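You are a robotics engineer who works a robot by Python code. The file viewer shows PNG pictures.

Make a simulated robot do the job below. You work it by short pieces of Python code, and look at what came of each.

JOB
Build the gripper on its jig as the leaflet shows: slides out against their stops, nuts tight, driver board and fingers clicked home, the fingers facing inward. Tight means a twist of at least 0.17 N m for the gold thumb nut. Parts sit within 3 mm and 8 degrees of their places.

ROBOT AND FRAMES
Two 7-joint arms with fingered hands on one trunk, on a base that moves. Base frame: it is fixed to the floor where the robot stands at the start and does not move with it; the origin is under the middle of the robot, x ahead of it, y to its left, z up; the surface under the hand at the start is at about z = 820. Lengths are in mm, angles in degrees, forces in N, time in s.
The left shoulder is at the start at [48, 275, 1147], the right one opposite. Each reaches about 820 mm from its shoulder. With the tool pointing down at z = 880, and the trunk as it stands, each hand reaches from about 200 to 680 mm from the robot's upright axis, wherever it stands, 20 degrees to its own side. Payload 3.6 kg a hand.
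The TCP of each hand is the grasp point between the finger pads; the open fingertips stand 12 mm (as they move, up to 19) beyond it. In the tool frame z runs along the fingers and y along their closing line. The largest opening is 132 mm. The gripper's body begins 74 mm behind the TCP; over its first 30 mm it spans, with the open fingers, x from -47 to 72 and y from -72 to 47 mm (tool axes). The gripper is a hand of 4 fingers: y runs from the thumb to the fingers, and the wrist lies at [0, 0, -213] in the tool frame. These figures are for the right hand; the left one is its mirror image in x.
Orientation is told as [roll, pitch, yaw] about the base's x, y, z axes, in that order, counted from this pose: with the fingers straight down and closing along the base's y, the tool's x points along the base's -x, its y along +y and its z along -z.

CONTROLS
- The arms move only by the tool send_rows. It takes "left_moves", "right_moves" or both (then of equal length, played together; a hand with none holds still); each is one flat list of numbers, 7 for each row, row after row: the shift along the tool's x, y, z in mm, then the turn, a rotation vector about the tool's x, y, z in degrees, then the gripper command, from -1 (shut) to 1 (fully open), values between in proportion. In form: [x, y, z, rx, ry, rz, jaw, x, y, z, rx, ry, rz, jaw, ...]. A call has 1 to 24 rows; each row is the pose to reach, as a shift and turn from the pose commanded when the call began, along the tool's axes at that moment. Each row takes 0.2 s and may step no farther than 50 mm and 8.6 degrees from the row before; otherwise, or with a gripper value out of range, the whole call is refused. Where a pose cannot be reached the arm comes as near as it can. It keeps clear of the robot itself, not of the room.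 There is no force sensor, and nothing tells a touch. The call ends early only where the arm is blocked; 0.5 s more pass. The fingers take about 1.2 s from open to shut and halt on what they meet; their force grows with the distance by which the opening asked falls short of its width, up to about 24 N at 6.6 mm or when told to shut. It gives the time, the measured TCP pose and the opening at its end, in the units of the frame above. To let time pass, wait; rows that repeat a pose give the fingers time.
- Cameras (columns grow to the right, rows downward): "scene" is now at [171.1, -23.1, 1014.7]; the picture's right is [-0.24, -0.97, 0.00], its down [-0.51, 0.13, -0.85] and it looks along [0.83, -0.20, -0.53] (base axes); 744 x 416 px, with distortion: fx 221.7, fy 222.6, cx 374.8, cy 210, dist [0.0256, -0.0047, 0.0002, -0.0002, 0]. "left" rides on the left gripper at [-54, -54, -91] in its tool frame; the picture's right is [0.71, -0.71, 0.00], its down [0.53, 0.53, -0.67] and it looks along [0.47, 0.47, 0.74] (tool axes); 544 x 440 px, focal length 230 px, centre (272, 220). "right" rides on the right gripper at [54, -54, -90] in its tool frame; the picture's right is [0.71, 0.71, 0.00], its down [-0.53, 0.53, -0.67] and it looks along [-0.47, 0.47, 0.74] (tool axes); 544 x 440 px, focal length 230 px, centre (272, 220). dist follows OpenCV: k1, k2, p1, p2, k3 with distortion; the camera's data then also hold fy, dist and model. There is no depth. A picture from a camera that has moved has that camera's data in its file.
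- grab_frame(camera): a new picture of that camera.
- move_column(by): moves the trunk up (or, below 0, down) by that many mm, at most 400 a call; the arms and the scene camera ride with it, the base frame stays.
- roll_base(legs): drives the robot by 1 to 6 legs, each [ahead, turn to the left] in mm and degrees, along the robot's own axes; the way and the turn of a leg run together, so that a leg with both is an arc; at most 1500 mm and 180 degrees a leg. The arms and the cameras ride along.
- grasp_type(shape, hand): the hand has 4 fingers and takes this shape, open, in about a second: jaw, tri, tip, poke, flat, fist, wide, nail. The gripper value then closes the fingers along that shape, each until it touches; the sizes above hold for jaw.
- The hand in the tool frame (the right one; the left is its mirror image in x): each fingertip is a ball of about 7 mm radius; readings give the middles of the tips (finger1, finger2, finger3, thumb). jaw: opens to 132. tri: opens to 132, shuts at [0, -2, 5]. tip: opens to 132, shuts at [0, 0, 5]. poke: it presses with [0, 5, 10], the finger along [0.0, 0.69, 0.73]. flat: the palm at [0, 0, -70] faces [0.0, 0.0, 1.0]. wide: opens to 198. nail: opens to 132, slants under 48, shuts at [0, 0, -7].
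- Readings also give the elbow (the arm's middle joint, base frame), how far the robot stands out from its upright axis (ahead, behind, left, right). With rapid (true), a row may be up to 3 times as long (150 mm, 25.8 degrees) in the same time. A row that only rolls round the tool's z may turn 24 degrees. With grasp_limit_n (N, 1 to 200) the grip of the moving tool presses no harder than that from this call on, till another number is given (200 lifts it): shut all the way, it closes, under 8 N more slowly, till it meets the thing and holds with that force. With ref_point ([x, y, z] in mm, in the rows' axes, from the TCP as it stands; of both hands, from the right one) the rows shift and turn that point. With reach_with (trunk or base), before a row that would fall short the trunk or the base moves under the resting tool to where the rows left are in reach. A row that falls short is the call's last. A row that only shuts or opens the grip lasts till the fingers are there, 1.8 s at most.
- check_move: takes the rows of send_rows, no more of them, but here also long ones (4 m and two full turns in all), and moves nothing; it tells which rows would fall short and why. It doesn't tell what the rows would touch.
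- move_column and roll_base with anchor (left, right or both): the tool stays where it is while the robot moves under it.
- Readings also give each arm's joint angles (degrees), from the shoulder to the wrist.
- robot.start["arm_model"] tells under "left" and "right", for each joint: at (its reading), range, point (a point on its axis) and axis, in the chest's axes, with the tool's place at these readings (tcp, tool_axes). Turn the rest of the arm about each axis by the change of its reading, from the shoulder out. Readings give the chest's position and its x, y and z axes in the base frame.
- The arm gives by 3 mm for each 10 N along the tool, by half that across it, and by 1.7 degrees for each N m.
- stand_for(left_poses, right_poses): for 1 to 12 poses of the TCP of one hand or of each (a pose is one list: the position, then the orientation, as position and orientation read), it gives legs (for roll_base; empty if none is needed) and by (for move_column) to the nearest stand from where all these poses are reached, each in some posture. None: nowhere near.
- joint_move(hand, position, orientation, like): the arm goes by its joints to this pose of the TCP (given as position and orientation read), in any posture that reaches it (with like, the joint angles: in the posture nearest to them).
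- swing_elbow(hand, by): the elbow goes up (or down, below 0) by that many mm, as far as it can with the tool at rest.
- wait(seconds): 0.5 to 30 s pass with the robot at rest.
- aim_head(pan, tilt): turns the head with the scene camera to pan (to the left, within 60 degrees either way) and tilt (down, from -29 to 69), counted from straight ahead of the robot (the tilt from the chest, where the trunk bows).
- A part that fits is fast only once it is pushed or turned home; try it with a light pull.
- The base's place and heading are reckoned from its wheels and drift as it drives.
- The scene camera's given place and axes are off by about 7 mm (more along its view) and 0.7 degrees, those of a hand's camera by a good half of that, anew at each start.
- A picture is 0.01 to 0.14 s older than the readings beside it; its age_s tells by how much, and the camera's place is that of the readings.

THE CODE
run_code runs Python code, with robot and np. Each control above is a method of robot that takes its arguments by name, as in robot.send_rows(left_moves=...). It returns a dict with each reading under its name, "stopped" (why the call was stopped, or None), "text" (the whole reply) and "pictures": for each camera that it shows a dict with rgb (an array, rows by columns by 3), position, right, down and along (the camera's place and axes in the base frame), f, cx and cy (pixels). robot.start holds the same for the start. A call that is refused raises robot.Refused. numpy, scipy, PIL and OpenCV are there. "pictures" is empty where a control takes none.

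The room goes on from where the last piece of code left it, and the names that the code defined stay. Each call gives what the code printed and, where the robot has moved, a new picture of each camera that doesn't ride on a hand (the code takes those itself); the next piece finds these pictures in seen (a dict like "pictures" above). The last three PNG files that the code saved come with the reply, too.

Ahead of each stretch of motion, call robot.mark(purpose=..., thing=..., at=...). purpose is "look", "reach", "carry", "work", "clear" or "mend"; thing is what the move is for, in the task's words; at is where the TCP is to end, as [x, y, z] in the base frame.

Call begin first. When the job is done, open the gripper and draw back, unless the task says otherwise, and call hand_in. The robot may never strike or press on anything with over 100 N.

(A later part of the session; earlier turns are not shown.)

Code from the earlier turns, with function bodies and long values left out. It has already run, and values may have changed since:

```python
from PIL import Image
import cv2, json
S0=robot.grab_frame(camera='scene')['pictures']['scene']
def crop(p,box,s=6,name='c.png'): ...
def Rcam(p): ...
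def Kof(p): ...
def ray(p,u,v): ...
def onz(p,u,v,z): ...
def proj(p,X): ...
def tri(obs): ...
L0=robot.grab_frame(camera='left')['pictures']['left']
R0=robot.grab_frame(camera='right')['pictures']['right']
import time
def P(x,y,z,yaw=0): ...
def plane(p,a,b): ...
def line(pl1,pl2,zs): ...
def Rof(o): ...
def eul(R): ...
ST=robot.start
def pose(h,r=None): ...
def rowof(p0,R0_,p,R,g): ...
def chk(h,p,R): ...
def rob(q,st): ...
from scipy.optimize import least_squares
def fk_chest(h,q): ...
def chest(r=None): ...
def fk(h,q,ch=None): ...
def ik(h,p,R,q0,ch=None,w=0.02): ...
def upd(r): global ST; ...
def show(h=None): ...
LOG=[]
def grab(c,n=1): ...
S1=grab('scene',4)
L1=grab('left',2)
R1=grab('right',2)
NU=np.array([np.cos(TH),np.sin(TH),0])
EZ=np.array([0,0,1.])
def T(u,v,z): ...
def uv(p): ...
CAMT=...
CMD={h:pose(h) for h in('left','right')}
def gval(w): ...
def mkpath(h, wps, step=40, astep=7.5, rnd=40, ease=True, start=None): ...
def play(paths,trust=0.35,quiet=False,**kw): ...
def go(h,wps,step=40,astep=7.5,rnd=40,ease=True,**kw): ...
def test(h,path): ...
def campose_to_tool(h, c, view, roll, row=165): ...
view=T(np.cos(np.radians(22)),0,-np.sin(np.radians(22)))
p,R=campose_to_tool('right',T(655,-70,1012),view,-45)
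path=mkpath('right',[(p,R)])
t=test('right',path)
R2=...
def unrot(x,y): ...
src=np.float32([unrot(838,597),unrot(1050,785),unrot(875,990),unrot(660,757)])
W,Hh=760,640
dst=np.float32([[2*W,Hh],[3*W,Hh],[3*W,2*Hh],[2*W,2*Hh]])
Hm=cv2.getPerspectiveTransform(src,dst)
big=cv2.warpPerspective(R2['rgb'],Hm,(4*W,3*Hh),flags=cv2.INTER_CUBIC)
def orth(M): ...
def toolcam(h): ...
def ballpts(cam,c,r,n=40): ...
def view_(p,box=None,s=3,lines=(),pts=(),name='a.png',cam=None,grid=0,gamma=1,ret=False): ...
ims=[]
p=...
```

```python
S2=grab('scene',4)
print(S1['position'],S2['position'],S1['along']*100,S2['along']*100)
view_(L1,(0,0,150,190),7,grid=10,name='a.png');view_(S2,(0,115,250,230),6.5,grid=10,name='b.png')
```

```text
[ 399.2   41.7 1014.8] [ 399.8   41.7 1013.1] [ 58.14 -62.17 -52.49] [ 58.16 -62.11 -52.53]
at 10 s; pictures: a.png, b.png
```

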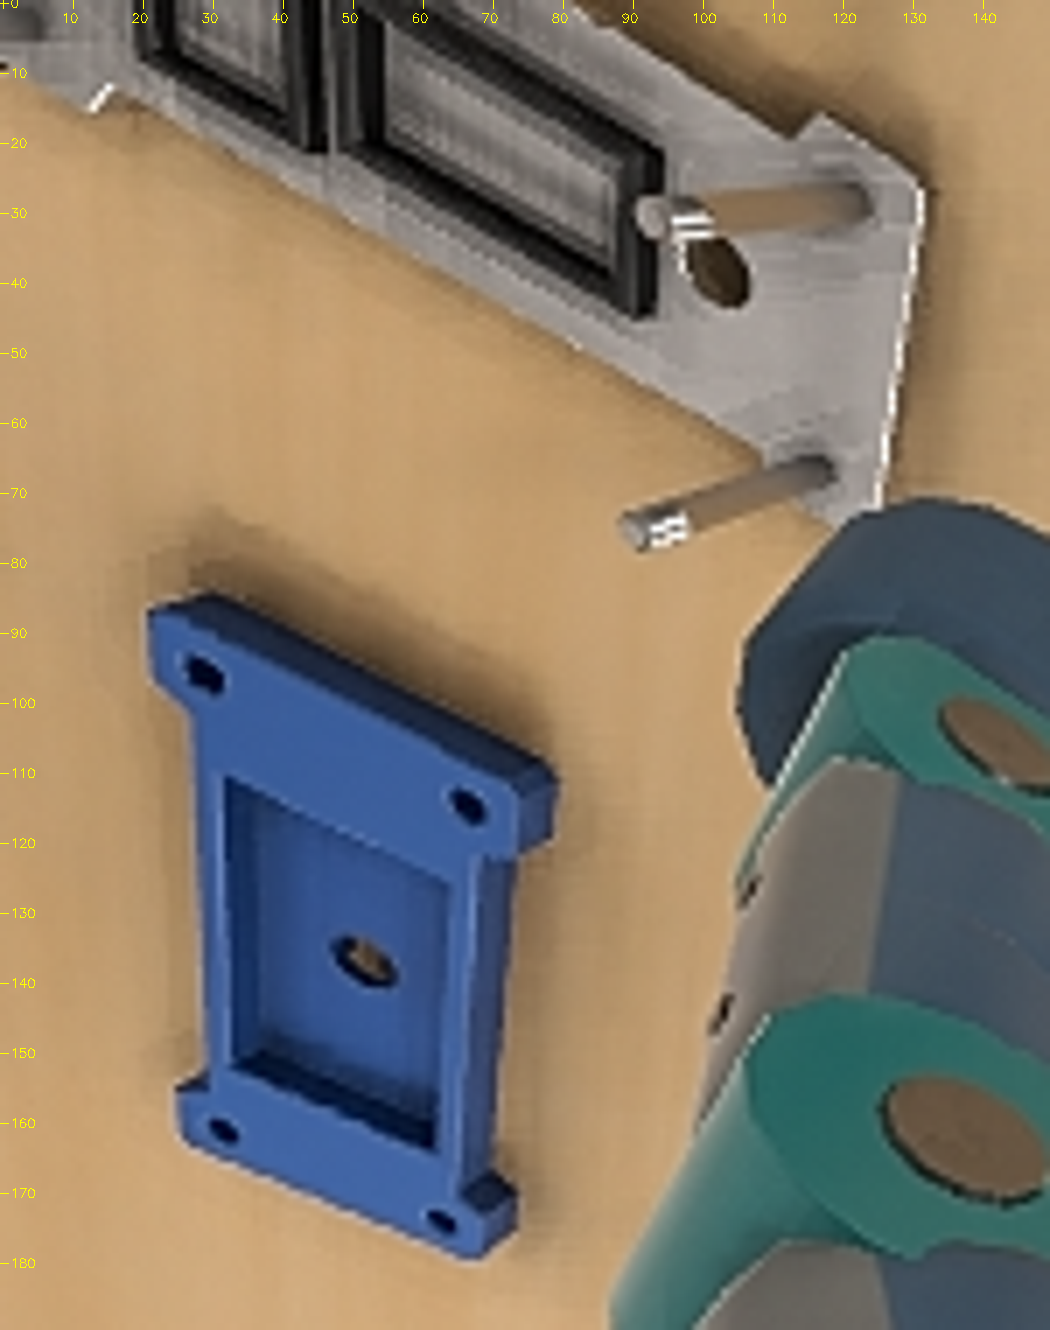

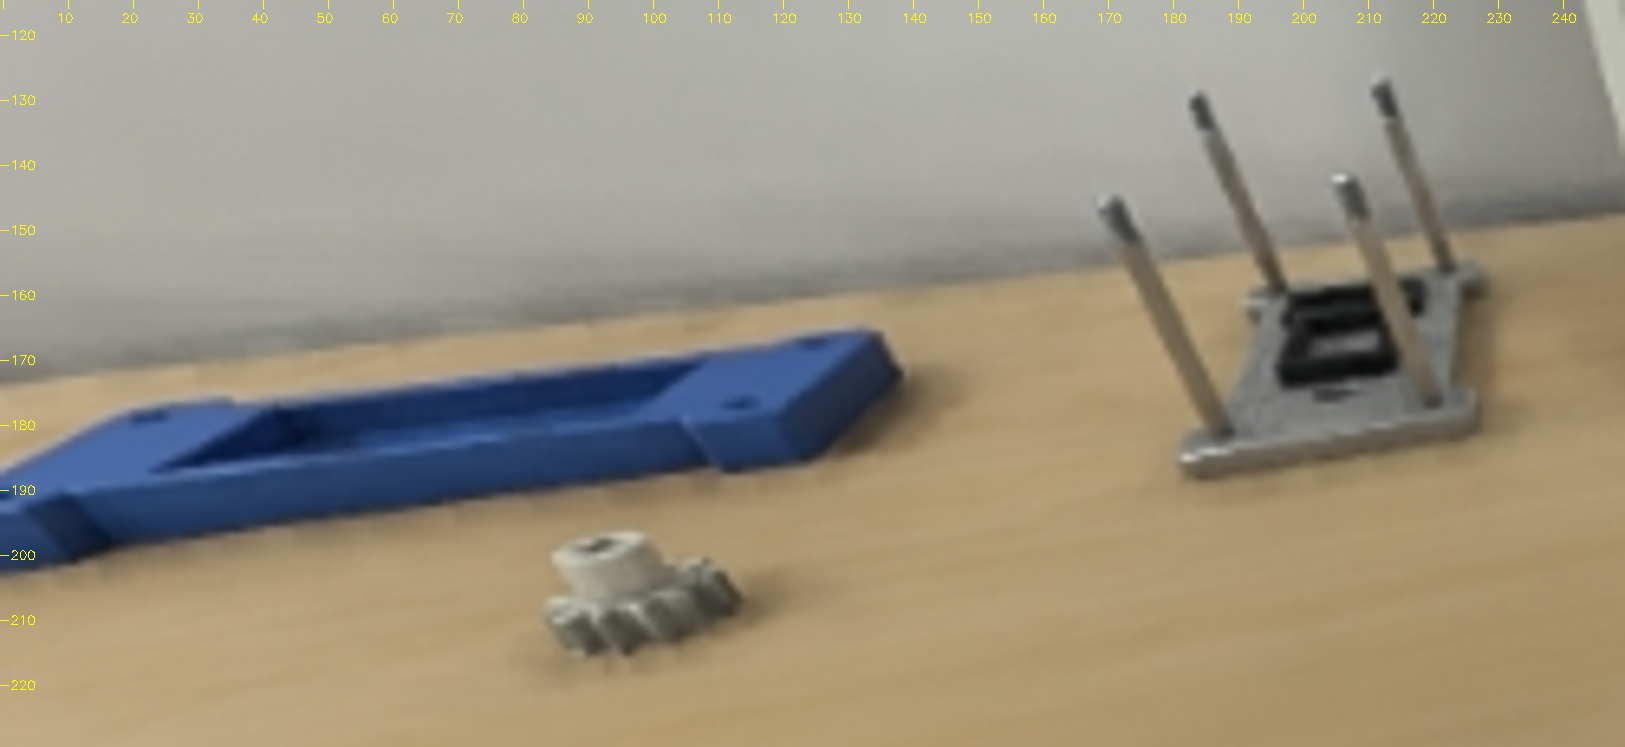

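```python
from scipy.ndimage import map_coordinates, gaussian_filter
for p,c in ((S0,'scene'),(L0,'left'),(R0,'right')):
    p['cam']=c;p['st']={k:v for k,v in robot.start.items() if k not in('pictures','text')};LOG.append(p);p['id']=len(LOG)-1;p['stand']=0
STAND=1
for p in LOG: p.setdefault('stand',1)
_grab=grab
def grab(c,n=3):
    p=_grab(c,n);p['stand']=STAND;return p
PAR={};PRI={}
def setp(n,v,s,mean=None): PAR[n]=np.atleast_1d(np.array(v,float));PRI[n]=(np.atleast_1d(np.array(v if mean is None else mean,float)).copy(),np.broadcast_to(np.array(s,float),PAR[n].shape).copy())
setp('scene',np.zeros(6),[3.5,3.5,6,.45,.45,.45]);setp('left',np.zeros(6),[2.2,2.2,3.5,.3,.3,.3]);setp('right',np.zeros(6),[2.2,2.2,3.5,.3,.3,.3])
setp('stand0',np.zeros(3),[8,8,.7])
def rv(v): return cv2.Rodrigues(np.radians(np.array(v,float)))[0]
def Rz(a): c,s=np.cos(np.radians(a)),np.sin(np.radians(a));return np.array([[c,-s,0],[s,c,0],[0,0,1]])
def campose(p,Q=None):
    Q=Q or PAR
    if 'R' not in p: p['R']=Rcam(p)
    d=Q[p['cam']];t=p['position']+p['R']@d[:3];R=p['R']@rv(d[3:])
    k='im%d'%p['id']
    if k in Q: t=t+Q[k][:3];R=rv(Q[k][3:])@R
    k='stand%d'%p['stand']
    if k in Q: Z=Rz(Q[k][2]);c=np.array([570,0,0.]);t=c+Z@(t-c)+np.r_[Q[k][:2],0];R=Z@R
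    return t,R
def fproj(p,t,R,X):
    Xc=(np.atleast_2d(X)-t)@R;z=np.maximum(Xc[:,2],1);x=Xc[:,0]/z;y=Xc[:,1]/z
    if 'dist' in p:
        k1,k2,p1,p2,k3=p['dist'];r2=np.minimum(x*x+y*y,5);g=1+k1*r2+k2*r2*r2;x,y=x*g+2*p1*x*y+p2*(r2+2*x*x),y*g+p1*(r2+2*y*y)+2*p2*x*y
    return np.c_[p['f']*x+p['cx'],p.get('fy',p['f'])*y+p['cy']]
def C(p):
    t,R=campose(p);q={k:p[k] for k in('rgb','f','fy','cx','cy','dist') if k in p};q.update(position=t,right=R[:,0],down=R[:,1],along=R[:,2]);return q
def imnoise(p,st=.6,sr=.08):
    if 'im%d'%p['id'] not in PAR: setp('im%d'%p['id'],np.zeros(6),[st]*3+[sr]*3)
def findedge(p,U,Nn,w,sig=.6,pol=0):
    if 'lab' not in p: p['lab']=np.stack([gaussian_filter(p['rgb'][...,k].astype(float),sig) for k in range(3)],-1)
    s=np.arange(-w-.5,w+.51,.25);G=U[:,None,:]+s[None,:,None]*Nn[:,None,:]
    V=np.stack([map_coordinates(p['lab'][...,k],[G[...,1],G[...,0]],order=3 if False else 1,mode='nearest') for k in range(3)],-1)
    D=V[:,4:]-V[:,:-4];g=np.linalg.norm(D,axis=2) if pol==0 else np.maximum(pol*D.sum(2)/1.73,0);sc=s[2:-2]
    i=np.argmax(g,1);out=np.zeros(len(U));mag=g.max(1)
    for j in range(len(U)):
        m=(np.abs(sc-sc[i[j]])<=1.25);ww=np.maximum(g[j,m]-.5*mag[j],0)+1e-9;out[j]=(ww*sc[m]).sum()/ww.sum()
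    ok=(i>0)&(i<len(sc)-1)
    return U+out[:,None]*Nn,mag,ok
class Obs: pass
def ptobs(p,fn,uvs,s=.6):
    o=Obs();o.p=p;o.fn=fn;o.U=np.atleast_2d(np.array(uvs,float));o.N=None;o.s=s;return o
def edgeobs(p,fn,w=3,s=.7,mask=None,minmag=10,pol=0):
    # fn(Q,t)-> (X,Xnext) points on a 3D edge; t = camera place
    t,R=campose(p);X,X2=fn(PAR,t);U=fproj(p,t,R,X);D=fproj(p,t,R,X2)-U;D/=np.linalg.norm(D,axis=1)[:,None]+1e-9;Nn=np.c_[-D[:,1],D[:,0]]
    H_,W_=p['rgb'].shape[:2];ok=(U[:,0]>3)&(U[:,0]<W_-4)&(U[:,1]>3)&(U[:,1]<H_-4)&(((X-t)@R[:,2])>10)
    if mask is not None: ok&=~mask[np.clip(U[:,1].round().astype(int),0,H_-1),np.clip(U[:,0].round().astype(int),0,W_-1)]
    F,mag,k=findedge(p,U,Nn,w,pol=pol);ok&=k&(mag>minmag)
    o=Obs();o.p=p;o.fn=lambda Q,t_=t: fn(Q,t_)[0][ok];o.U=F[ok];o.N=Nn[ok];o.s=s;return o
def resid(o,Q,cache=None):
    k=o.p['id']
    if cache is None or k not in cache:
        v=campose(o.p,Q)
        if cache is not None: cache[k]=v
    else: v=cache[k]
    e=fproj(o.p,*v,o.fn(Q))-o.U
    return e.ravel() if o.N is None else (e*o.N).sum(1)
def solve(obs,free,extra=None,nit=12,verbose=True):
    obs=[o for o in obs if len(o.U)];free=[k for k in free if k in PAR];sz=[len(PAR[k]) for k in free];ix=np.r_[0,np.cumsum(sz)]
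    def un(x): Q=dict(PAR);Q.update({k:x[ix[i]:ix[i+1]] for i,k in enumerate(free)});return Q
    def f(x):
        Q=un(x);c={};r=np.concatenate([resid(o,Q,c)/o.s for o in obs]);r=np.sign(r)*np.sqrt(np.log1p(r*r/2)*2)
        return np.r_[r,np.concatenate([(Q[k]-PRI[k][0])/PRI[k][1] for k in free]),extra(Q) if extra else []]
    s=least_squares(f,np.concatenate([PAR[k] for k in free]),max_nfev=nit,x_scale='jac',diff_step=None);PAR.update(un(s.x))
    sd=np.sqrt(np.diag(np.linalg.inv(s.jac.T@s.jac)));global SD;SD={k:sd[ix[i]:ix[i+1]] for i,k in enumerate(free)}
    if verbose:
        for k in free:
            if not k.startswith('im') and not k.startswith('p_'): print(k,PAR[k],'+-',SD[k])
# hand masks (own fingers, open jaw)
def handmask(h):
    m=np.zeros((440,544),np.uint8)
    for poly in ([(85,65),(168,65),(170,190),(196,245),(215,248),(215,305),(330,305),(326,248),(352,245),(368,170),(370,65),(448,65),(465,200),(460,340),(490,440),(30,440),(72,330),(66,180)],): cv2.fillPoly(m,[np.array(poly)],1)
    return m>0
HM=handmask('left')
def seg(a,b,n): s=np.linspace(.08,.92,n)[:,None];X=a+(b-a)*s;return X,X+(b-a)*.01
def boxsil(name,n=(14,8)):
    def fn(Q,t):
        x,y,yaw,L,W,zt=Q[name];z0=Q['table'][0];Z=Rz(yaw);c=np.array([x,y,0]);cs=[c+Z@np.array([a*W/2,b*L/2,0]) for a,b in((1,-1),(1,1),(-1,1),(-1,-1))];A=[];B=[]
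        for i in range(4):
            a,b=cs[i],cs[(i+1)%4];nn=np.cross(b-a,EZ);z=z0 if nn@(t-a)>0 else zt
            X,X2=seg(a+z*EZ,b+z*EZ,n[i%2]);A.append(X);B.append(X2)
        return np.vstack(A),np.vstack(B)
    return fn
setp('table',[828],5)
setp('jig',[583,-17,-20,200,108,838],[20,20,5,20,20,10])
setp('tray',[425,-255,-20,205,92,832],[20,20,5,20,20,10])
def P_(n): return lambda Q:Q['p_'+n][None]
PT=[]
def addpt(n,*ob,s=.8):
    if 'p_'+n not in PAR: setp('p_'+n,tri([(C(p),u,v) for p,u,v in ob])[0],300)
    for p,u,v in ob: imnoise(p);PT.append(ptobs(p,P_(n),[(u,v)],s))
addpt('pinR',(S1,330.5,248),(L1,357.3,78.3),(S0,343.5,174),(R0,319.5,243))
addpt('pinL',(S1,222.5,282.5),(L1,313,137),(R1,447.5,223.5))
addpt('sFL',(S1,175,349),(L1,321.3,161.3),(R1,475.5,213.5))
addpt('sBL',(S1,195,264),(L1,280.3,134.3),(R0,317.3,276))
addpt('sBR',(S1,352,222.5),(L1,355,23.5),(R0,294,236))
addpt('sFR',(S1,383.5,269),(L1,400.3,68.7),(R0,334,223.5),(S0,362,190))
addpt('stNL',(S2,170.5,145.5),(L1,90,75),s=.6);addpt('stNR',(S2,206,142),(L1,92.7,30.4),s=.6)
addpt('sbNL',(S2,187.5,181),(L1,116.3,66.5),s=.6);addpt('sbNR',(S2,219.5,176.5),(L1,121.3,28.5),s=.6)
addpt('bh1',(S2,123,167.3),(L1,28.7,96),s=.6);addpt('bh2',(S2,113.3,176.5),(L1,66.3,114.5),s=.6);addpt('bh3',(S2,22,178.5),(L1,31.3,161),s=.6)
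addpt('leafBL',(S1,261.5,181.5),(S0,344,144),(R0,236,279),(R2,529.5,268))
addpt('leafBR',(S1,435,153.5),(R1,194.5,209),(S0,493,149))
addpt('leafTR',(S1,413,32),(S0,502,35),(R2,53.3,180.5))
addpt('trayFR',(S0,561,230.5),(R0,330,60),(R1,332,13.5),(S1,605,240))
addpt('trayBR',(R0,266,93),(R1,286.5,89))
addpt('nut4',(S0,523,208),(R0,323,104),(R1,346,61),(S1,569,225.5))
addpt('sp4',(S0,527,181.5),(R0,287.5,110.5),(R1,313.5,91),(S1,546.5,192.5))
addpt('shaft',(S0,65,159),(L0,40,143),(L1,249.5,268.5))
allfree=lambda:[k for k in PAR]
t0=time.time();solve(PT,[k for k in PAR if k not in('jig','tray','table')]);print(time.time()-t0)
for k in PAR:
    if k.startswith('p_'): print(k,PAR[k],uv(PAR[k]))
print([(o.p['id'],resid(o,PAR).round(1)) for o in PT if np.abs(resid(o,PAR)).max()>1.2])
```

```text
scene [-4.72  5.25  6.27 -0.37  0.3  -0.48] +- [2.15 2.56 2.11 0.23 0.19 0.21]
left [ 1.71 -0.3  -5.98  0.03  0.18 -0.25] +- [1.88 1.81 2.39 0.23 0.24 0.2 ]
right [ 0.87  0.81 -1.76 -0.17  0.09  0.04] +- [1.81 1.87 2.24 0.2  0.2  0.19]
stand0 [-3.15 -3.49 -0.7 ] +- [1.54 1.51 0.15]
8.416210889816284
p_pinR [565.93 -60.45 840.46] [552.48 136.75 840.46]
p_pinL [600.49  35.41 840.03] [552.16 238.66 840.03]
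p_sFL [567.85  77.9  833.34] [506.96 267.42 833.34]
p_sBL [654.87  46.13 833.32] [599.6  267.33 833.32]
p_sBR [ 593.72 -115.8   833.16] [597.52  94.25 833.16]
p_sFR [508.06 -83.58 832.95] [506.    95.22 832.95]
p_stNL [910.13   0.97 892.74] [854.91 312.19 892.74]
p_stNR [894.19 -45.92 893.04] [855.97 262.68 893.04]
p_sbNL [909.86   1.28 828.72] [854.55 312.39 828.72]
p_sbNR [894.03 -45.29 828.09] [855.6  263.22 828.09]
p_bh1 [1047.64   70.69  835.57] [960.28 424.74 835.57]
p_bh2 [1000.15   86.67  835.94] [910.2  423.51 835.94]
p_bh3 [1094.72  191.63  835.59] [963.16 554.49 835.59]
p_leafBL [828.48 -95.64 824.2 ] [811.22 193.48 824.2 ]
p_leafBR [ 680.02 -485.92  825.24] [ 805.2  -224.03  825.24]
p_leafTR [ 813.47 -530.34 1083.76] [ 945.8  -220.13 1083.76]
p_trayFR [ 342.38 -322.4   825.2 ] [ 432.   -185.86  825.2 ]
p_trayBR [ 429.59 -355.96  828.03] [ 525.42 -187.57  828.03]
p_nut4 [ 381.35 -291.89  842.56] [ 458.19 -143.85  842.56]
p_sp4 [ 418.19 -325.69  863.08] [ 504.36 -163.02  863.08]
p_shaft [653.97 385.83 871.53] [482.57 586.23 871.53]
[]
at 10 s; pictures: none, as the robot has not moved
```

```python
print('leafTL',uv(tri([(C(S1),216,14),(C(S0),349,37)])[0]))
t,R=pose('right')
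def cube(c,R,hs):
    c=np.array(c,float);v=lambda a,b,d:c+R@(np.array([a,b,d])*hs)
    return [[v(-1,-1,-1),v(1,-1,-1),v(1,1,-1),v(-1,1,-1),v(-1,-1,-1),v(-1,-1,1),v(1,-1,1),v(1,1,1),v(-1,1,1),v(-1,-1,1)],[v(1,-1,-1),v(1,-1,1)],[v(1,1,-1),v(1,1,1)],[v(-1,1,-1),v(-1,1,1)]]
tc,Rc=campose(R2)
view_(S2,(330,0,490,140),8,cube(tc-Rc[:,2]*12,Rc,np.array([13,13,12]))+[ballpts(C(S2),t+R@np.array(x),7) for x in ST['right_fingertips']],[t],cam=C(S2),grid=10,gamma=.8)
view_(S0,(0,15,180,150),6,name='b.png')
```

```text
leafTL [ 958.13  192.55 1083.  ]
at 10 s; pictures: a.png, b.png
```

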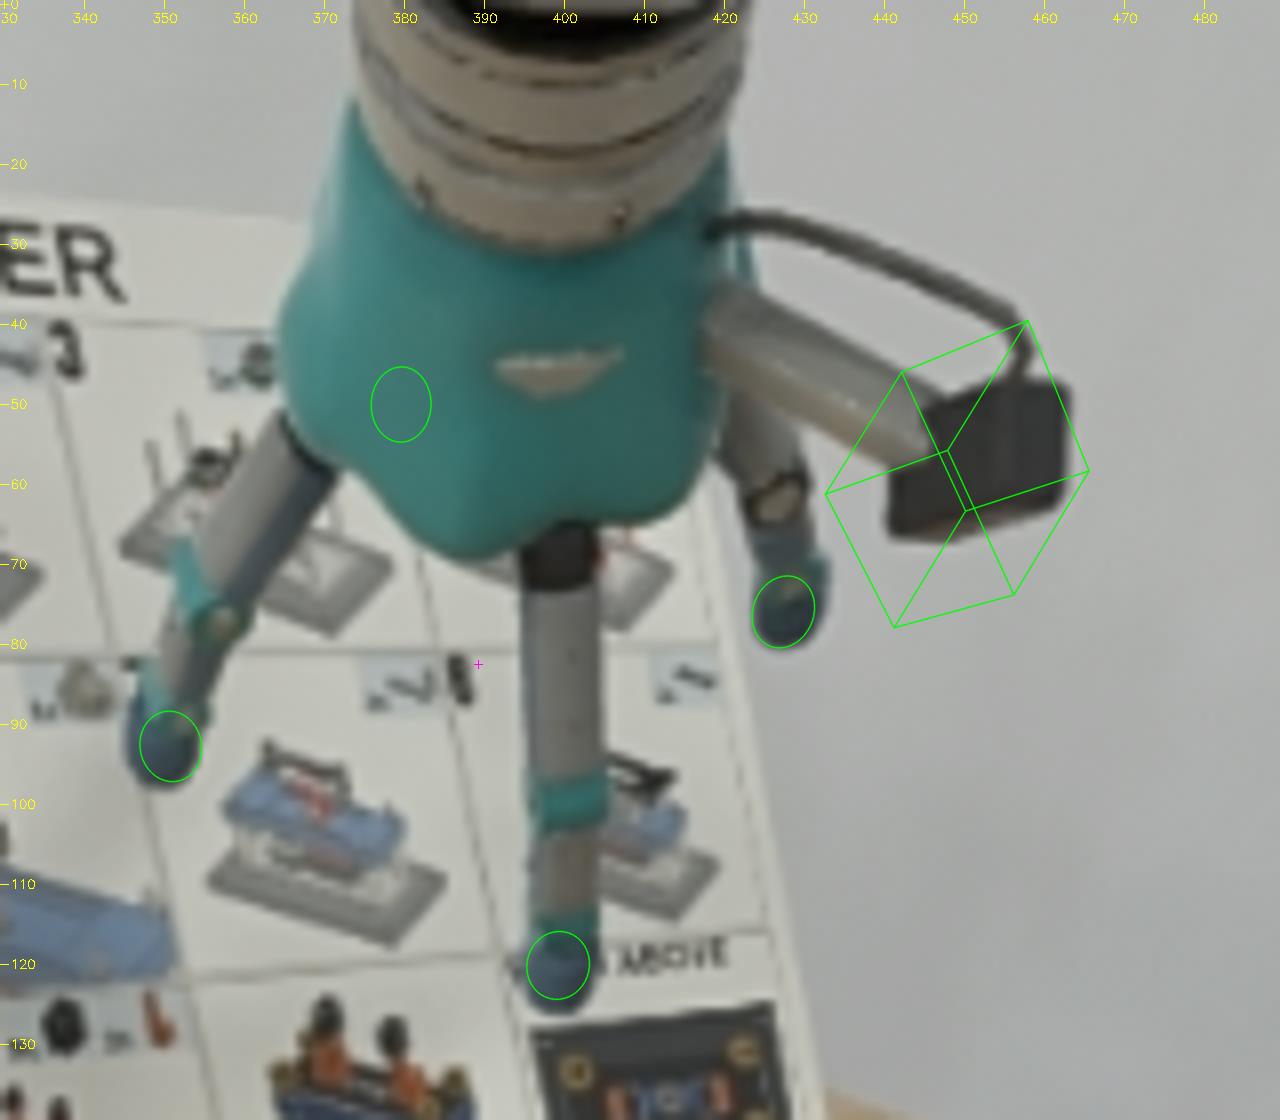

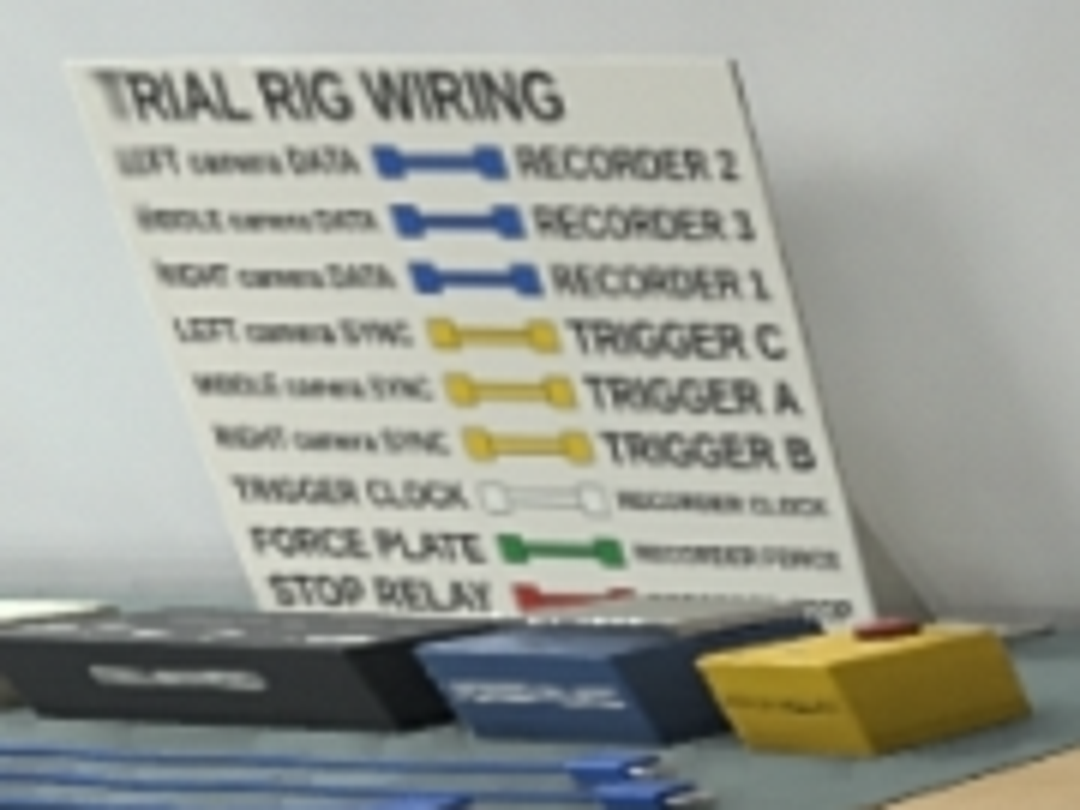

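```python
robot.mark(purpose='reach',thing='base plate with studs',at=list(map(float,T(920,287,842))))
def turn(a):
    global STAND
    r=upd(robot.roll_base(legs=[[0,a]]));STAND+=1;setp('stand%d'%STAND,PAR.get('stand%d'%(STAND-1),np.zeros(3)),[3,3,.5])
    for h in CMD: CMD[h]=pose(h)
    print(r['robot x, y, heading'],r['t'])
turn(-14)
r=upd(robot.grasp_type(shape='tip',hand='left'));print(r['left_fingertips'],r['left_grip_width']);show()
S3=grab('scene');L3=grab('left')
view_(L3,s=2)
```

```text
[276.8, 165.4, -47.4] 11.1
[[-91.9, 0.0, -5.3], [0.2, 73.3, 4.4], [92.5, 0.2, -6.3], [0.3, -72.5, 4.7]] 132.1
left [635.1, -108.1, 1131.0] [0.1, 0.2, -47.6] w 132.1 q [105.6, 38.0, -61.6, 83.9, -72.8, 107.6, -17.2]
right [580.5, -394.0, 986.9] [-16.0, -48.0, -39.7] w 132.0 q [80.4, 40.1, -68.0, 97.1, -143.5, 87.8, 161.6]
at 12 s; pictures: scene, a.png
```

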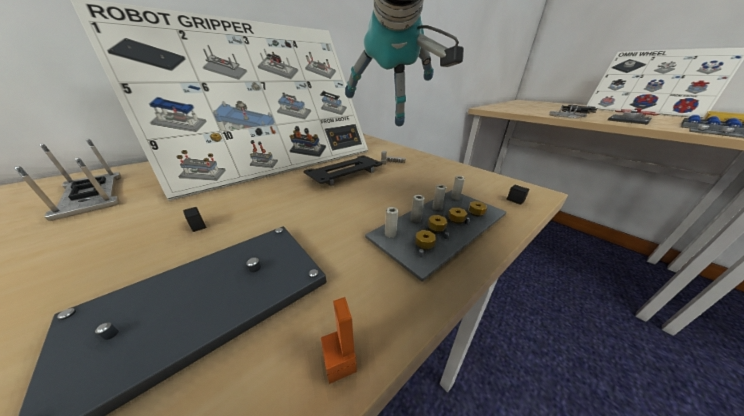

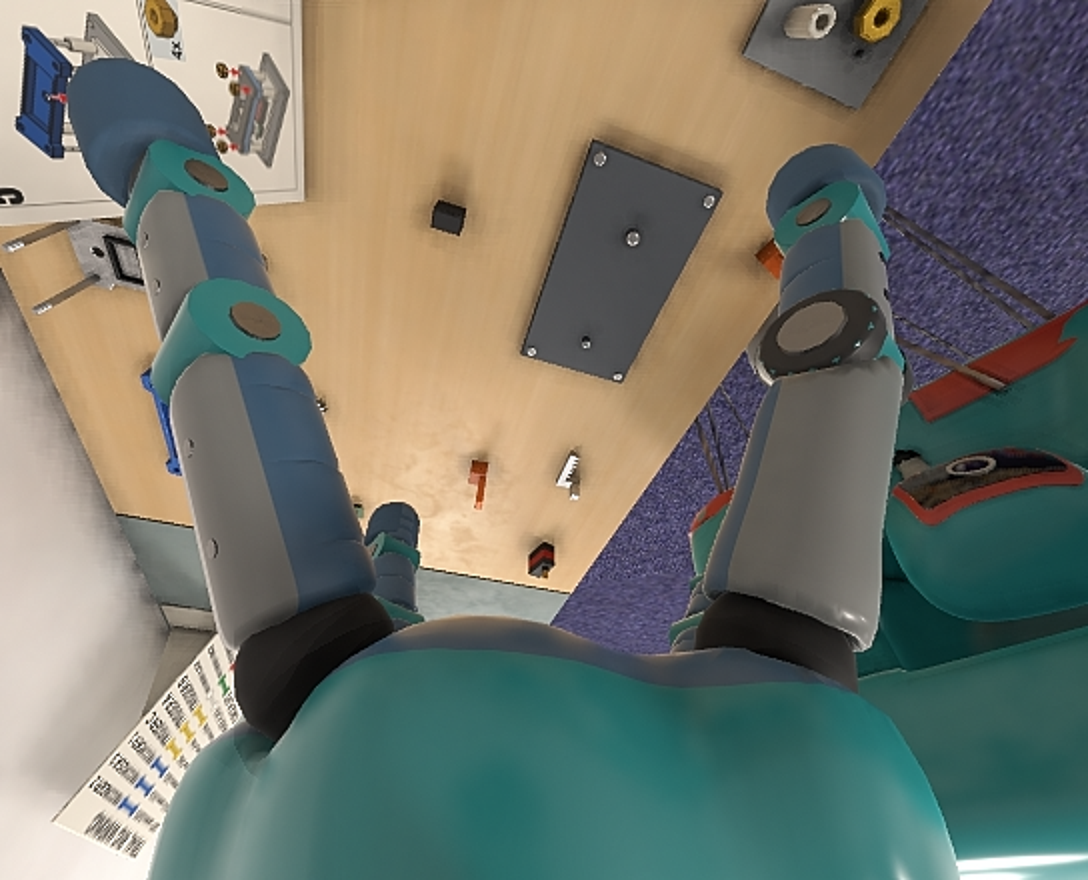

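```python
addpt('pinR',(S3,252.5,262),(L3,316,119));addpt('pinL',(S3,105,329),(L3,293,171.5));addpt('sBL',(S3,65.5,313),(L3,265.5,176));addpt('sBR',(S3,281,230.5),(L3,299.5,79.5));addpt('sFR',(S3,313.5,273),(L3,354,100.7));addpt('sFL',(L3,309,188.5))
addpt('stNL',(S3,19.5,168),(L3,18,155),s=1);addpt('stNR',(S3,79,159.5),(L3,2.5,123),s=1.5);addpt('leafBL',(S3,166,198),(L3,152,100))
solve(PT,[k for k in PAR if k not in('jig','tray','table')],verbose=False)
jc=np.mean([PAR['p_s'+k] for k in('FL','FR','BL','BR')],0)
setp('table',[822.5],5);setp('jig',[jc[0],jc[1],-20.5,190,110,832],[20,20,5,20,20,3]);setp('tray',[421,-249,-20,196,94,826.5],[20,20,5,20,20,3])
def msk(p): return HM if p['cam']!='scene' else None
IM=[S0,L0,R0,S1,S2,L1,R1,S3,L3]
for w in (6,3,2):
    ED=[edgeobs(p,boxsil(n),w,mask=msk(p),minmag=14) for p in IM for n in('jig','tray')]
    solve(ED+PT,['jig','tray'] if w==6 else list(PAR),verbose=w==2,nit=6)
print([(o.p['id'],len(o.U),np.median(np.abs(resid(o,PAR))).round(2)) for o in ED if len(o.U)])
def boxlines(n):
    x,y,yaw,L,W,zt=PAR[n];z0=PAR['table'][0];return cube([x,y,(z0+zt)/2],Rz(yaw),np.array([W,L,zt-z0])/2)
view_(S3,(0,160,540,416),3,boxlines('jig')+boxlines('tray'),cam=C(S3))
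```

```text
scene [-4.66  4.65  7.98 -0.31  0.18 -0.21] +- [1.82 1.63 1.78 0.13 0.15 0.12]
left [ 0.59 -1.54 -7.84 -0.14  0.14 -0.34] +- [1.74 1.62 1.53 0.18 0.18 0.16]
right [ 0.89  0.49 -1.99 -0.36  0.11  0.21] +- [1.67 1.64 1.97 0.18 0.17 0.16]
stand0 [-3.25 -3.9  -0.55] +- [1.28 1.25 0.11]
table [823.28] +- [1.49]
jig [582.29 -19.64 -20.52 188.86 110.65 831.89] +- [1.73 1.79 0.18 0.82 0.58 1.46]
tray [ 423.59 -247.38  -20.4   196.5    95.15  825.75] +- [1.89 1.58 0.2  0.99 0.64 1.5 ]
stand2 [0.84 0.73 0.27] +- [0.85 0.84 0.11]
[(5, 41, np.float64(0.23)), (5, 37, np.float64(0.59)), (6, 1, np.float64(0.68)), (7, 32, np.float64(0.17)), (7, 27, np.float64(0.17)), (0, 44, np.float64(0.09)), (0, 26, np.float64(0.23)), (4, 44, np.float64(0.08)), (4, 33, np.float64(0.17)), (1, 39, np.float64(0.2)), (1, 6, np.float64(0.13)), (2, 4, np.float64(0.16)), (2, 19, np.float64(0.24)), (8, 40, np.float64(0.12)), (8, 28, np.float64(0.19)), (9, 44, np.float64(0.22)), (9, 13, np.float64(0.31))]
at 12 s; pictures: a.png
```

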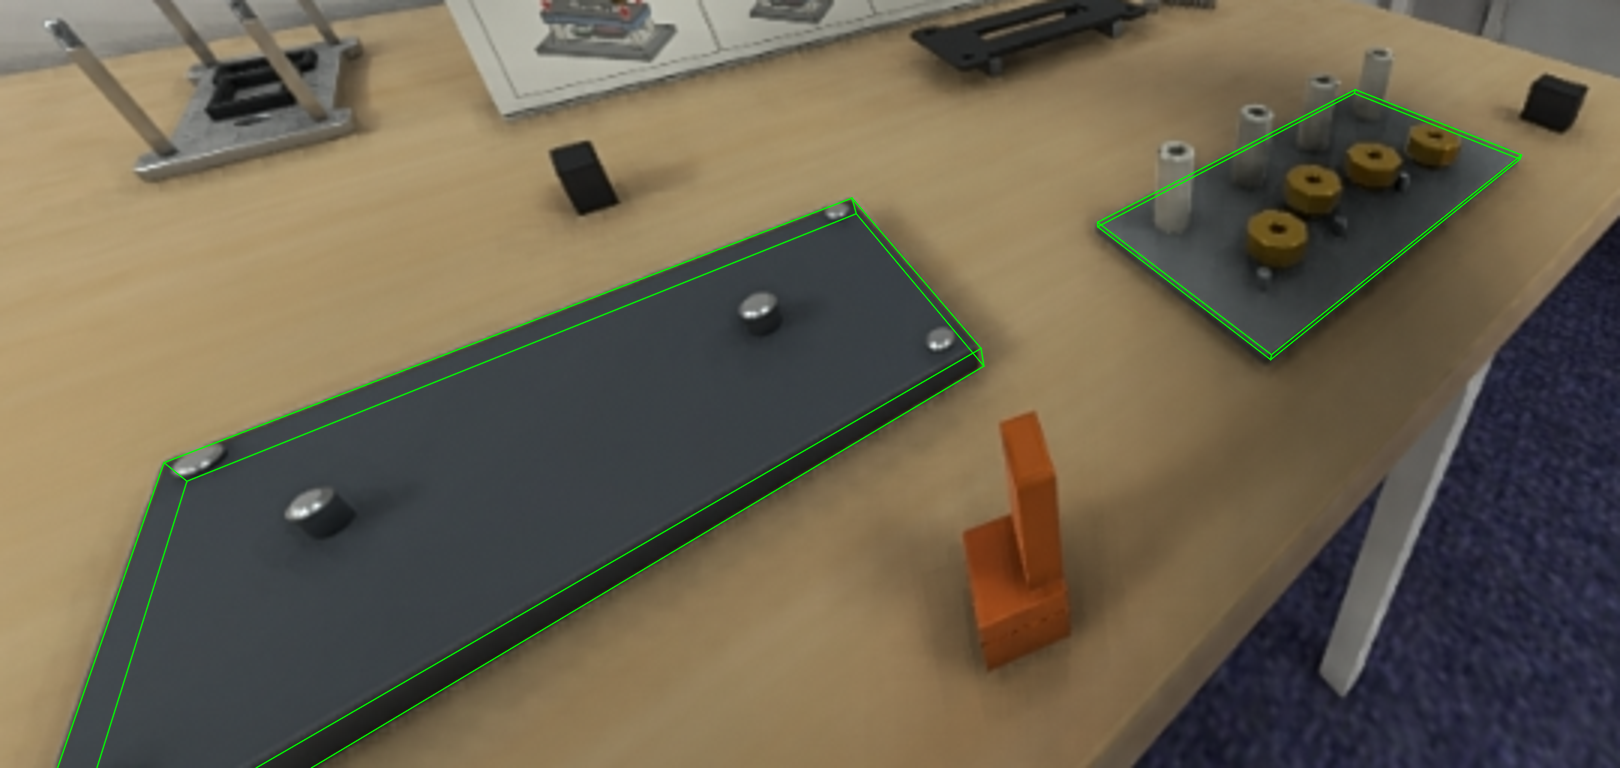

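```python
def stand(): 
    s=PAR.get('stand%d'%STAND,np.zeros(3));return Rz(s[2]),np.array([570,0,0.]),np.r_[s[:2],0]
def wb(p): Z,c,d=stand();return c+Z.T@(np.array(p,float)-c-d)
def bw(p): Z,c,d=stand();return c+Z@(np.array(p,float)-c)+d
def Rw(yaw,M=None): return stand()[0].T@(np.eye(3) if M is None else M)@Rof([0,0,yaw])
def wpose(h,cmd=True): p,R=CMD[h] if cmd else pose(h);return bw(p),stand()[0]@R
def mark(pu,th,p): robot.mark(purpose=pu,thing=th,at=[round(float(x),1) for x in p])
piv=np.array([313,126,0.]);Z=Rz(-19.4)
pr=piv+Z@(T(500,-70,985)-piv);Rr=Z@Rof([0,0,25])
pathR=mkpath('right',[(pr,Rr)],step=35,astep=6.5)
pl=wb(T(920,289,938))
pathL=mkpath('left',[(wb(T(760,295,1010)),Rw(-22),gval(100)),(pl,Rw(-19),gval(80))],rnd=80)
print(test('left',pathL),test('right',pathR),len(pathL),len(pathR))
print(np.array([uv(bw(p)) for p,R,g in pathL]).round(0))
print(test('left',pathL+[(wb(T(920,289,840)),Rw(-19),0)]))
```

```text
every row is in reach every row is in reach 12 12
[[ 647.  132. 1120.]
 [ 666.  159. 1102.]
 [ 685.  186. 1084.]
 [ 703.  213. 1065.]
 [ 722.  240. 1047.]
 [ 744.  264. 1029.]
 [ 771.  281. 1010.]
 [ 803.  291.  992.]
 [ 836.  292.  976.]
 [ 870.  291.  960.]
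 [ 905.  290.  945.]
 [ 920.  289.  938.]]
every row is in reach
at 12 s; pictures: scene
```

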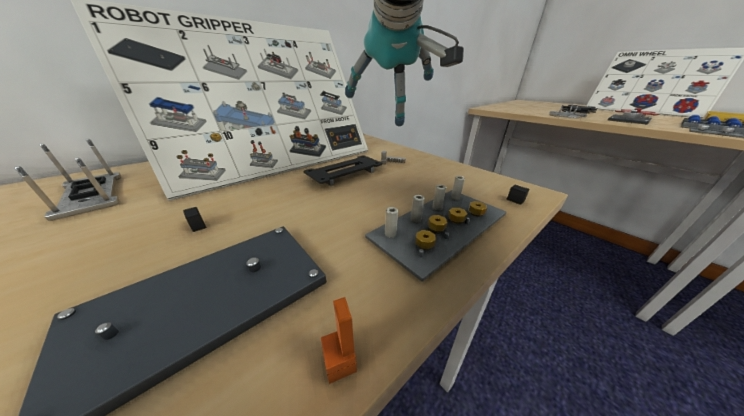

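```python
mark('reach','base plate with studs',pl)
play({'left':pathL,'right':pathR})
print(ST['left_fingertips'])
L4=grab('left');S4=grab('scene');R4=grab('right')
view_(L4,(0,0,544,330),3,grid=20)
```

```text
left t 15.6 at [961.  -46.1 940.8] [0.1, 0.1, -19.2] err [-1.32 -0.46  2.8 ] [0.13 0.06 0.07] w 79.6 q [ 86  48 -77  46 -84  89 -47]
right t 15.6 at [ 317.8 -258.8  985. ] [0.1, -0.4, 5.6] err [-0.05  1.54  0.  ] [ 0.14 -0.39  0.  ] w 132.0 q [ 74  74 -54 132 -79  95 112]
[[-90.9, 0.2, -5.7], [0.1, 45.4, 5.2], [95.9, -0.1, -8.8], [-0.3, -46.4, 5.2]]
at 16 s; pictures: scene, a.png
```

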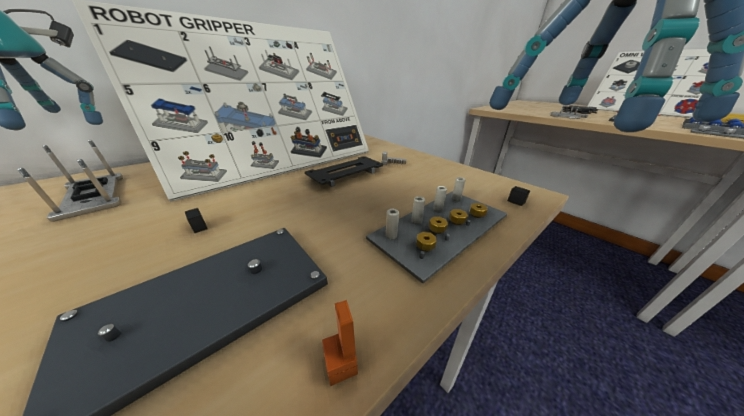

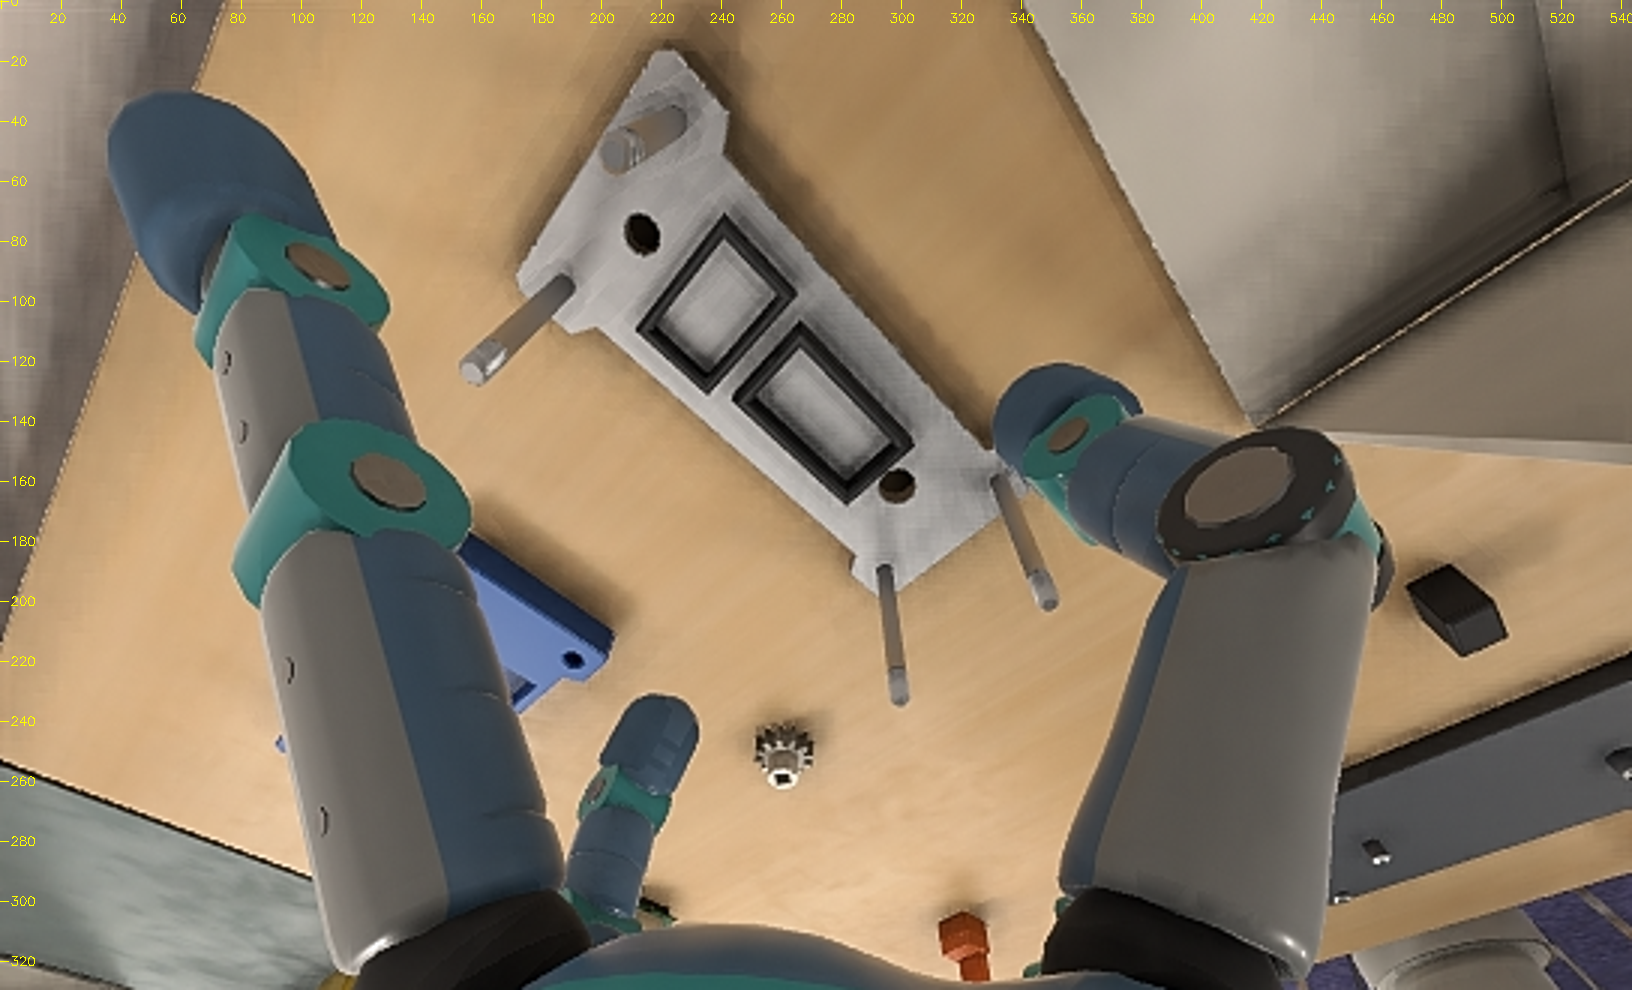

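```python
def Fr(n):
    def F(Q): v=Q[n];return v[:3],(Rz(v[3]) if len(v)==4 else rv([v[4],v[5],0])@Rz(v[3]))
    return F
def loc(F,fn): 
    def g(Q): c,R=F(Q);return c+np.atleast_2d(np.array(fn(Q) if callable(fn) else fn,float))@R.T
    return g
def val(x,Q): return x(Q) if callable(x) else x
def e_poly(F,fn,n=6,closed=True,idx=None):
    def g(Q,t):
        V=loc(F,fn)(Q);m=len(V);A=[];B=[]
        for i in (idx if idx is not None else range(m if closed else m-1)):
            X,X2=seg(V[i],V[(i+1)%m],n);A.append(X);B.append(X2)
        return np.vstack(A),np.vstack(B)
    return g
def e_circ(F,cf,rf,n=16,a0=None,half=180):
    # a0: centre of the arc, in degrees from the direction toward the camera
    def g(Q,t):
        c,R=F(Q);c0=np.array(val(cf,Q),float);r=val(rf,Q);d=R.T@(t-c)-c0;b=np.arctan2(d[1],d[0])+np.radians(a0 or 0)
        a=b+np.radians(np.linspace(-half,half,n,endpoint=half<180));f=lambda a:c+(c0+r*np.c_[np.cos(a),np.sin(a),0*a])@R.T
        return f(a),f(a+.02)
    return g
def e_cyl(F,cf,rf,z0,z1,n=6):
    def g(Q,t):
        c,R=F(Q);c0=np.r_[np.array(val(cf,Q),float)[:2],0];r=val(rf,Q);d=R.T@(t-c)-c0;D=np.hypot(d[0],d[1]);b=np.arctan2(d[1],d[0]);da=np.arccos(min(r/D,1));A=[];B=[]
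        for s in(1,-1):
            q=c0+r*np.array([np.cos(b+s*da),np.sin(b+s*da),0]);X,X2=seg(c+R@(q+val(z0,Q)*EZ),c+R@(q+val(z1,Q)*EZ),n);A.append(X);B.append(X2)
        return np.vstack(A),np.vstack(B)
    return g
def circ(c,r,R=np.eye(3),n=33): a=np.linspace(0,2*np.pi,n);return np.array(c)+r*np.c_[np.cos(a),np.sin(a),0*a]@R.T
def rect(a0,a1,b,z): return [[a0,-b,z],[a1,-b,z],[a1,b,z],[a0,b,z]]
def cl(V): V=np.array(V);return np.vstack([V,V[:1]])
sN=(PAR['p_sbNL']+PAR['p_sbNR'])/2
setp('bp',np.r_[sN+65*NU,-19],[10,10,10,5]);setp('bpg',[65,25,65,57.5,-44.5],[3,2,3,3,3])
FB=Fr('bp')
def stud(a,b,top): return lambda Q:[a*Q['bpg'][0],b*Q['bpg'][1],Q['bpg'][2]*top]
BPO=[]
for p,d in ((L4,{(1,-1,1):(205.7,51.3),(1,-1,0):(223.7,40.3),(1,1,1):(157.3,123.7),(1,1,0):(187,94.3),(-1,1,1):(299.3,232.3),(-1,1,0):(294.3,190),(-1,-1,1):(349.3,200.7),(-1,-1,0):(332.3,160)}),
            (S2,{(-1,1,1):(170.5,145.5),(-1,1,0):(187.5,181),(-1,-1,1):(206,142),(-1,-1,0):(219.5,176.5),(1,1,1):(184,129.5),(1,1,0):(196,159),(1,-1,1):(212,127.5),(1,-1,0):(222,155.5)}),
            (L1,{(-1,1,1):(90,75),(-1,1,0):(116.3,66.5),(-1,-1,1):(92.7,30.4),(-1,-1,0):(121.3,28.5)})):
    imnoise(p)
    for k,q in d.items(): BPO.append(ptobs(p,loc(FB,stud(*k)),[q],.6))
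BPO+=[ptobs(L4,loc(FB,lambda Q:[Q['bpg'][3],0,0]),[(213.7,77.3)],.5),ptobs(L4,loc(FB,lambda Q:[Q['bpg'][4],0,0]),[(298.7,161.7)],.5)]
addpt('bh2',(L4,190.7,219.3),s=.6);addpt('pinL',(L4,460.3,285.3),s=1)
for p in(S4,R4): imnoise(p)
ED+=[edgeobs(p,boxsil(n),4,mask=msk(p),minmag=14) for p in (S4,R4) for n in('jig','tray')]
solve(ED+PT+BPO,list(PAR),nit=6)
print(uv(PAR['bp'][:3]))
c,R=FB(PAR)
for nme,q in dict(e1=(221.5,16),e2=(242,38),e3=(241,50),e4=(172,92),e5=(190,110.5),e6=(199,108.5),e7=(284,184),e8=(283.5,189.5),e9=(327,149)).items(): print(nme,R.T@(onz(C(L4),*q,c[2])-c))
for nme,q in dict(s1=(241,71),s2=(265.5,97),s3=(236,131),s4=(211.5,109),m1=(266.5,106.5),m2=(304.5,147.5),m3=(282,167.5),m4=(244,132)).items(): print(nme,R.T@(onz(C(L4),*q,c[2]+5)-c))
view_(L4,(145,5,365,240),6,[loc(FB,lambda Q:[stud(a,b,0)(Q),stud(a,b,1)(Q)])(PAR) for a in(1,-1) for b in(1,-1)],cam=C(L4),grid=10)
```

```text
scene [-5.52  7.3   5.51 -0.31  0.15 -0.27] +- [1.31 1.28 1.13 0.11 0.11 0.09]
left [ 0.79  0.43 -6.77 -0.13  0.05 -0.41] +- [1.42 1.32 1.35 0.14 0.14 0.11]
right [ 1.73  0.02 -3.08 -0.34  0.16  0.09] +- [1.18 1.43 1.21 0.16 0.14 0.13]
stand0 [-3.28 -3.21 -0.6 ] +- [0.96 0.86 0.11]
table [821.26] +- [1.25]
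jig [581.54 -16.79 -20.47 190.   111.43 829.78] +- [1.13 1.28 0.14 0.51 0.43 1.21]
tray [ 422.15 -246.    -20.3   197.64   95.36  823.97] +- [1.03 1.09 0.16 0.8  0.53 1.28]
stand2 [-0.06  0.4   0.19] +- [0.59 0.54 0.07]
bp [966.83 -41.51 827.93 -18.94] +- [1.36 1.49 1.39 0.19]
bpg [ 65.97  24.99  64.78  58.7  -43.04] +- [0.35 0.19 0.58 0.46 0.68]
[922.72 291.66 827.93]
e1 [ 76.   -33.34   0.  ]
e2 [ 58.65 -34.22   0.  ]
e3 [ 54.71 -28.42   0.  ]
e4 [76.43 32.61  0.  ]
e5 [58.47 34.6   0.  ]
e6 [53.95 27.76  0.  ]
e7 [-52.31  27.89   0.  ]
e8 [-57.13  33.09   0.  ]
e9 [-52.15 -28.02   0.  ]
s1 [ 46.44 -19.38   5.  ]
s2 [ 21.15 -19.71   5.  ]
s3 [20.51 18.35  5.  ]
s4 [46.39 18.6   5.  ]
m1 [ 15.63 -15.2    5.  ]
m2 [-33.81 -14.86   5.  ]
m3 [-34.28  14.11   5.  ]
m4 [14.96 14.01  5.  ]
at 16 s; pictures: a.png
```

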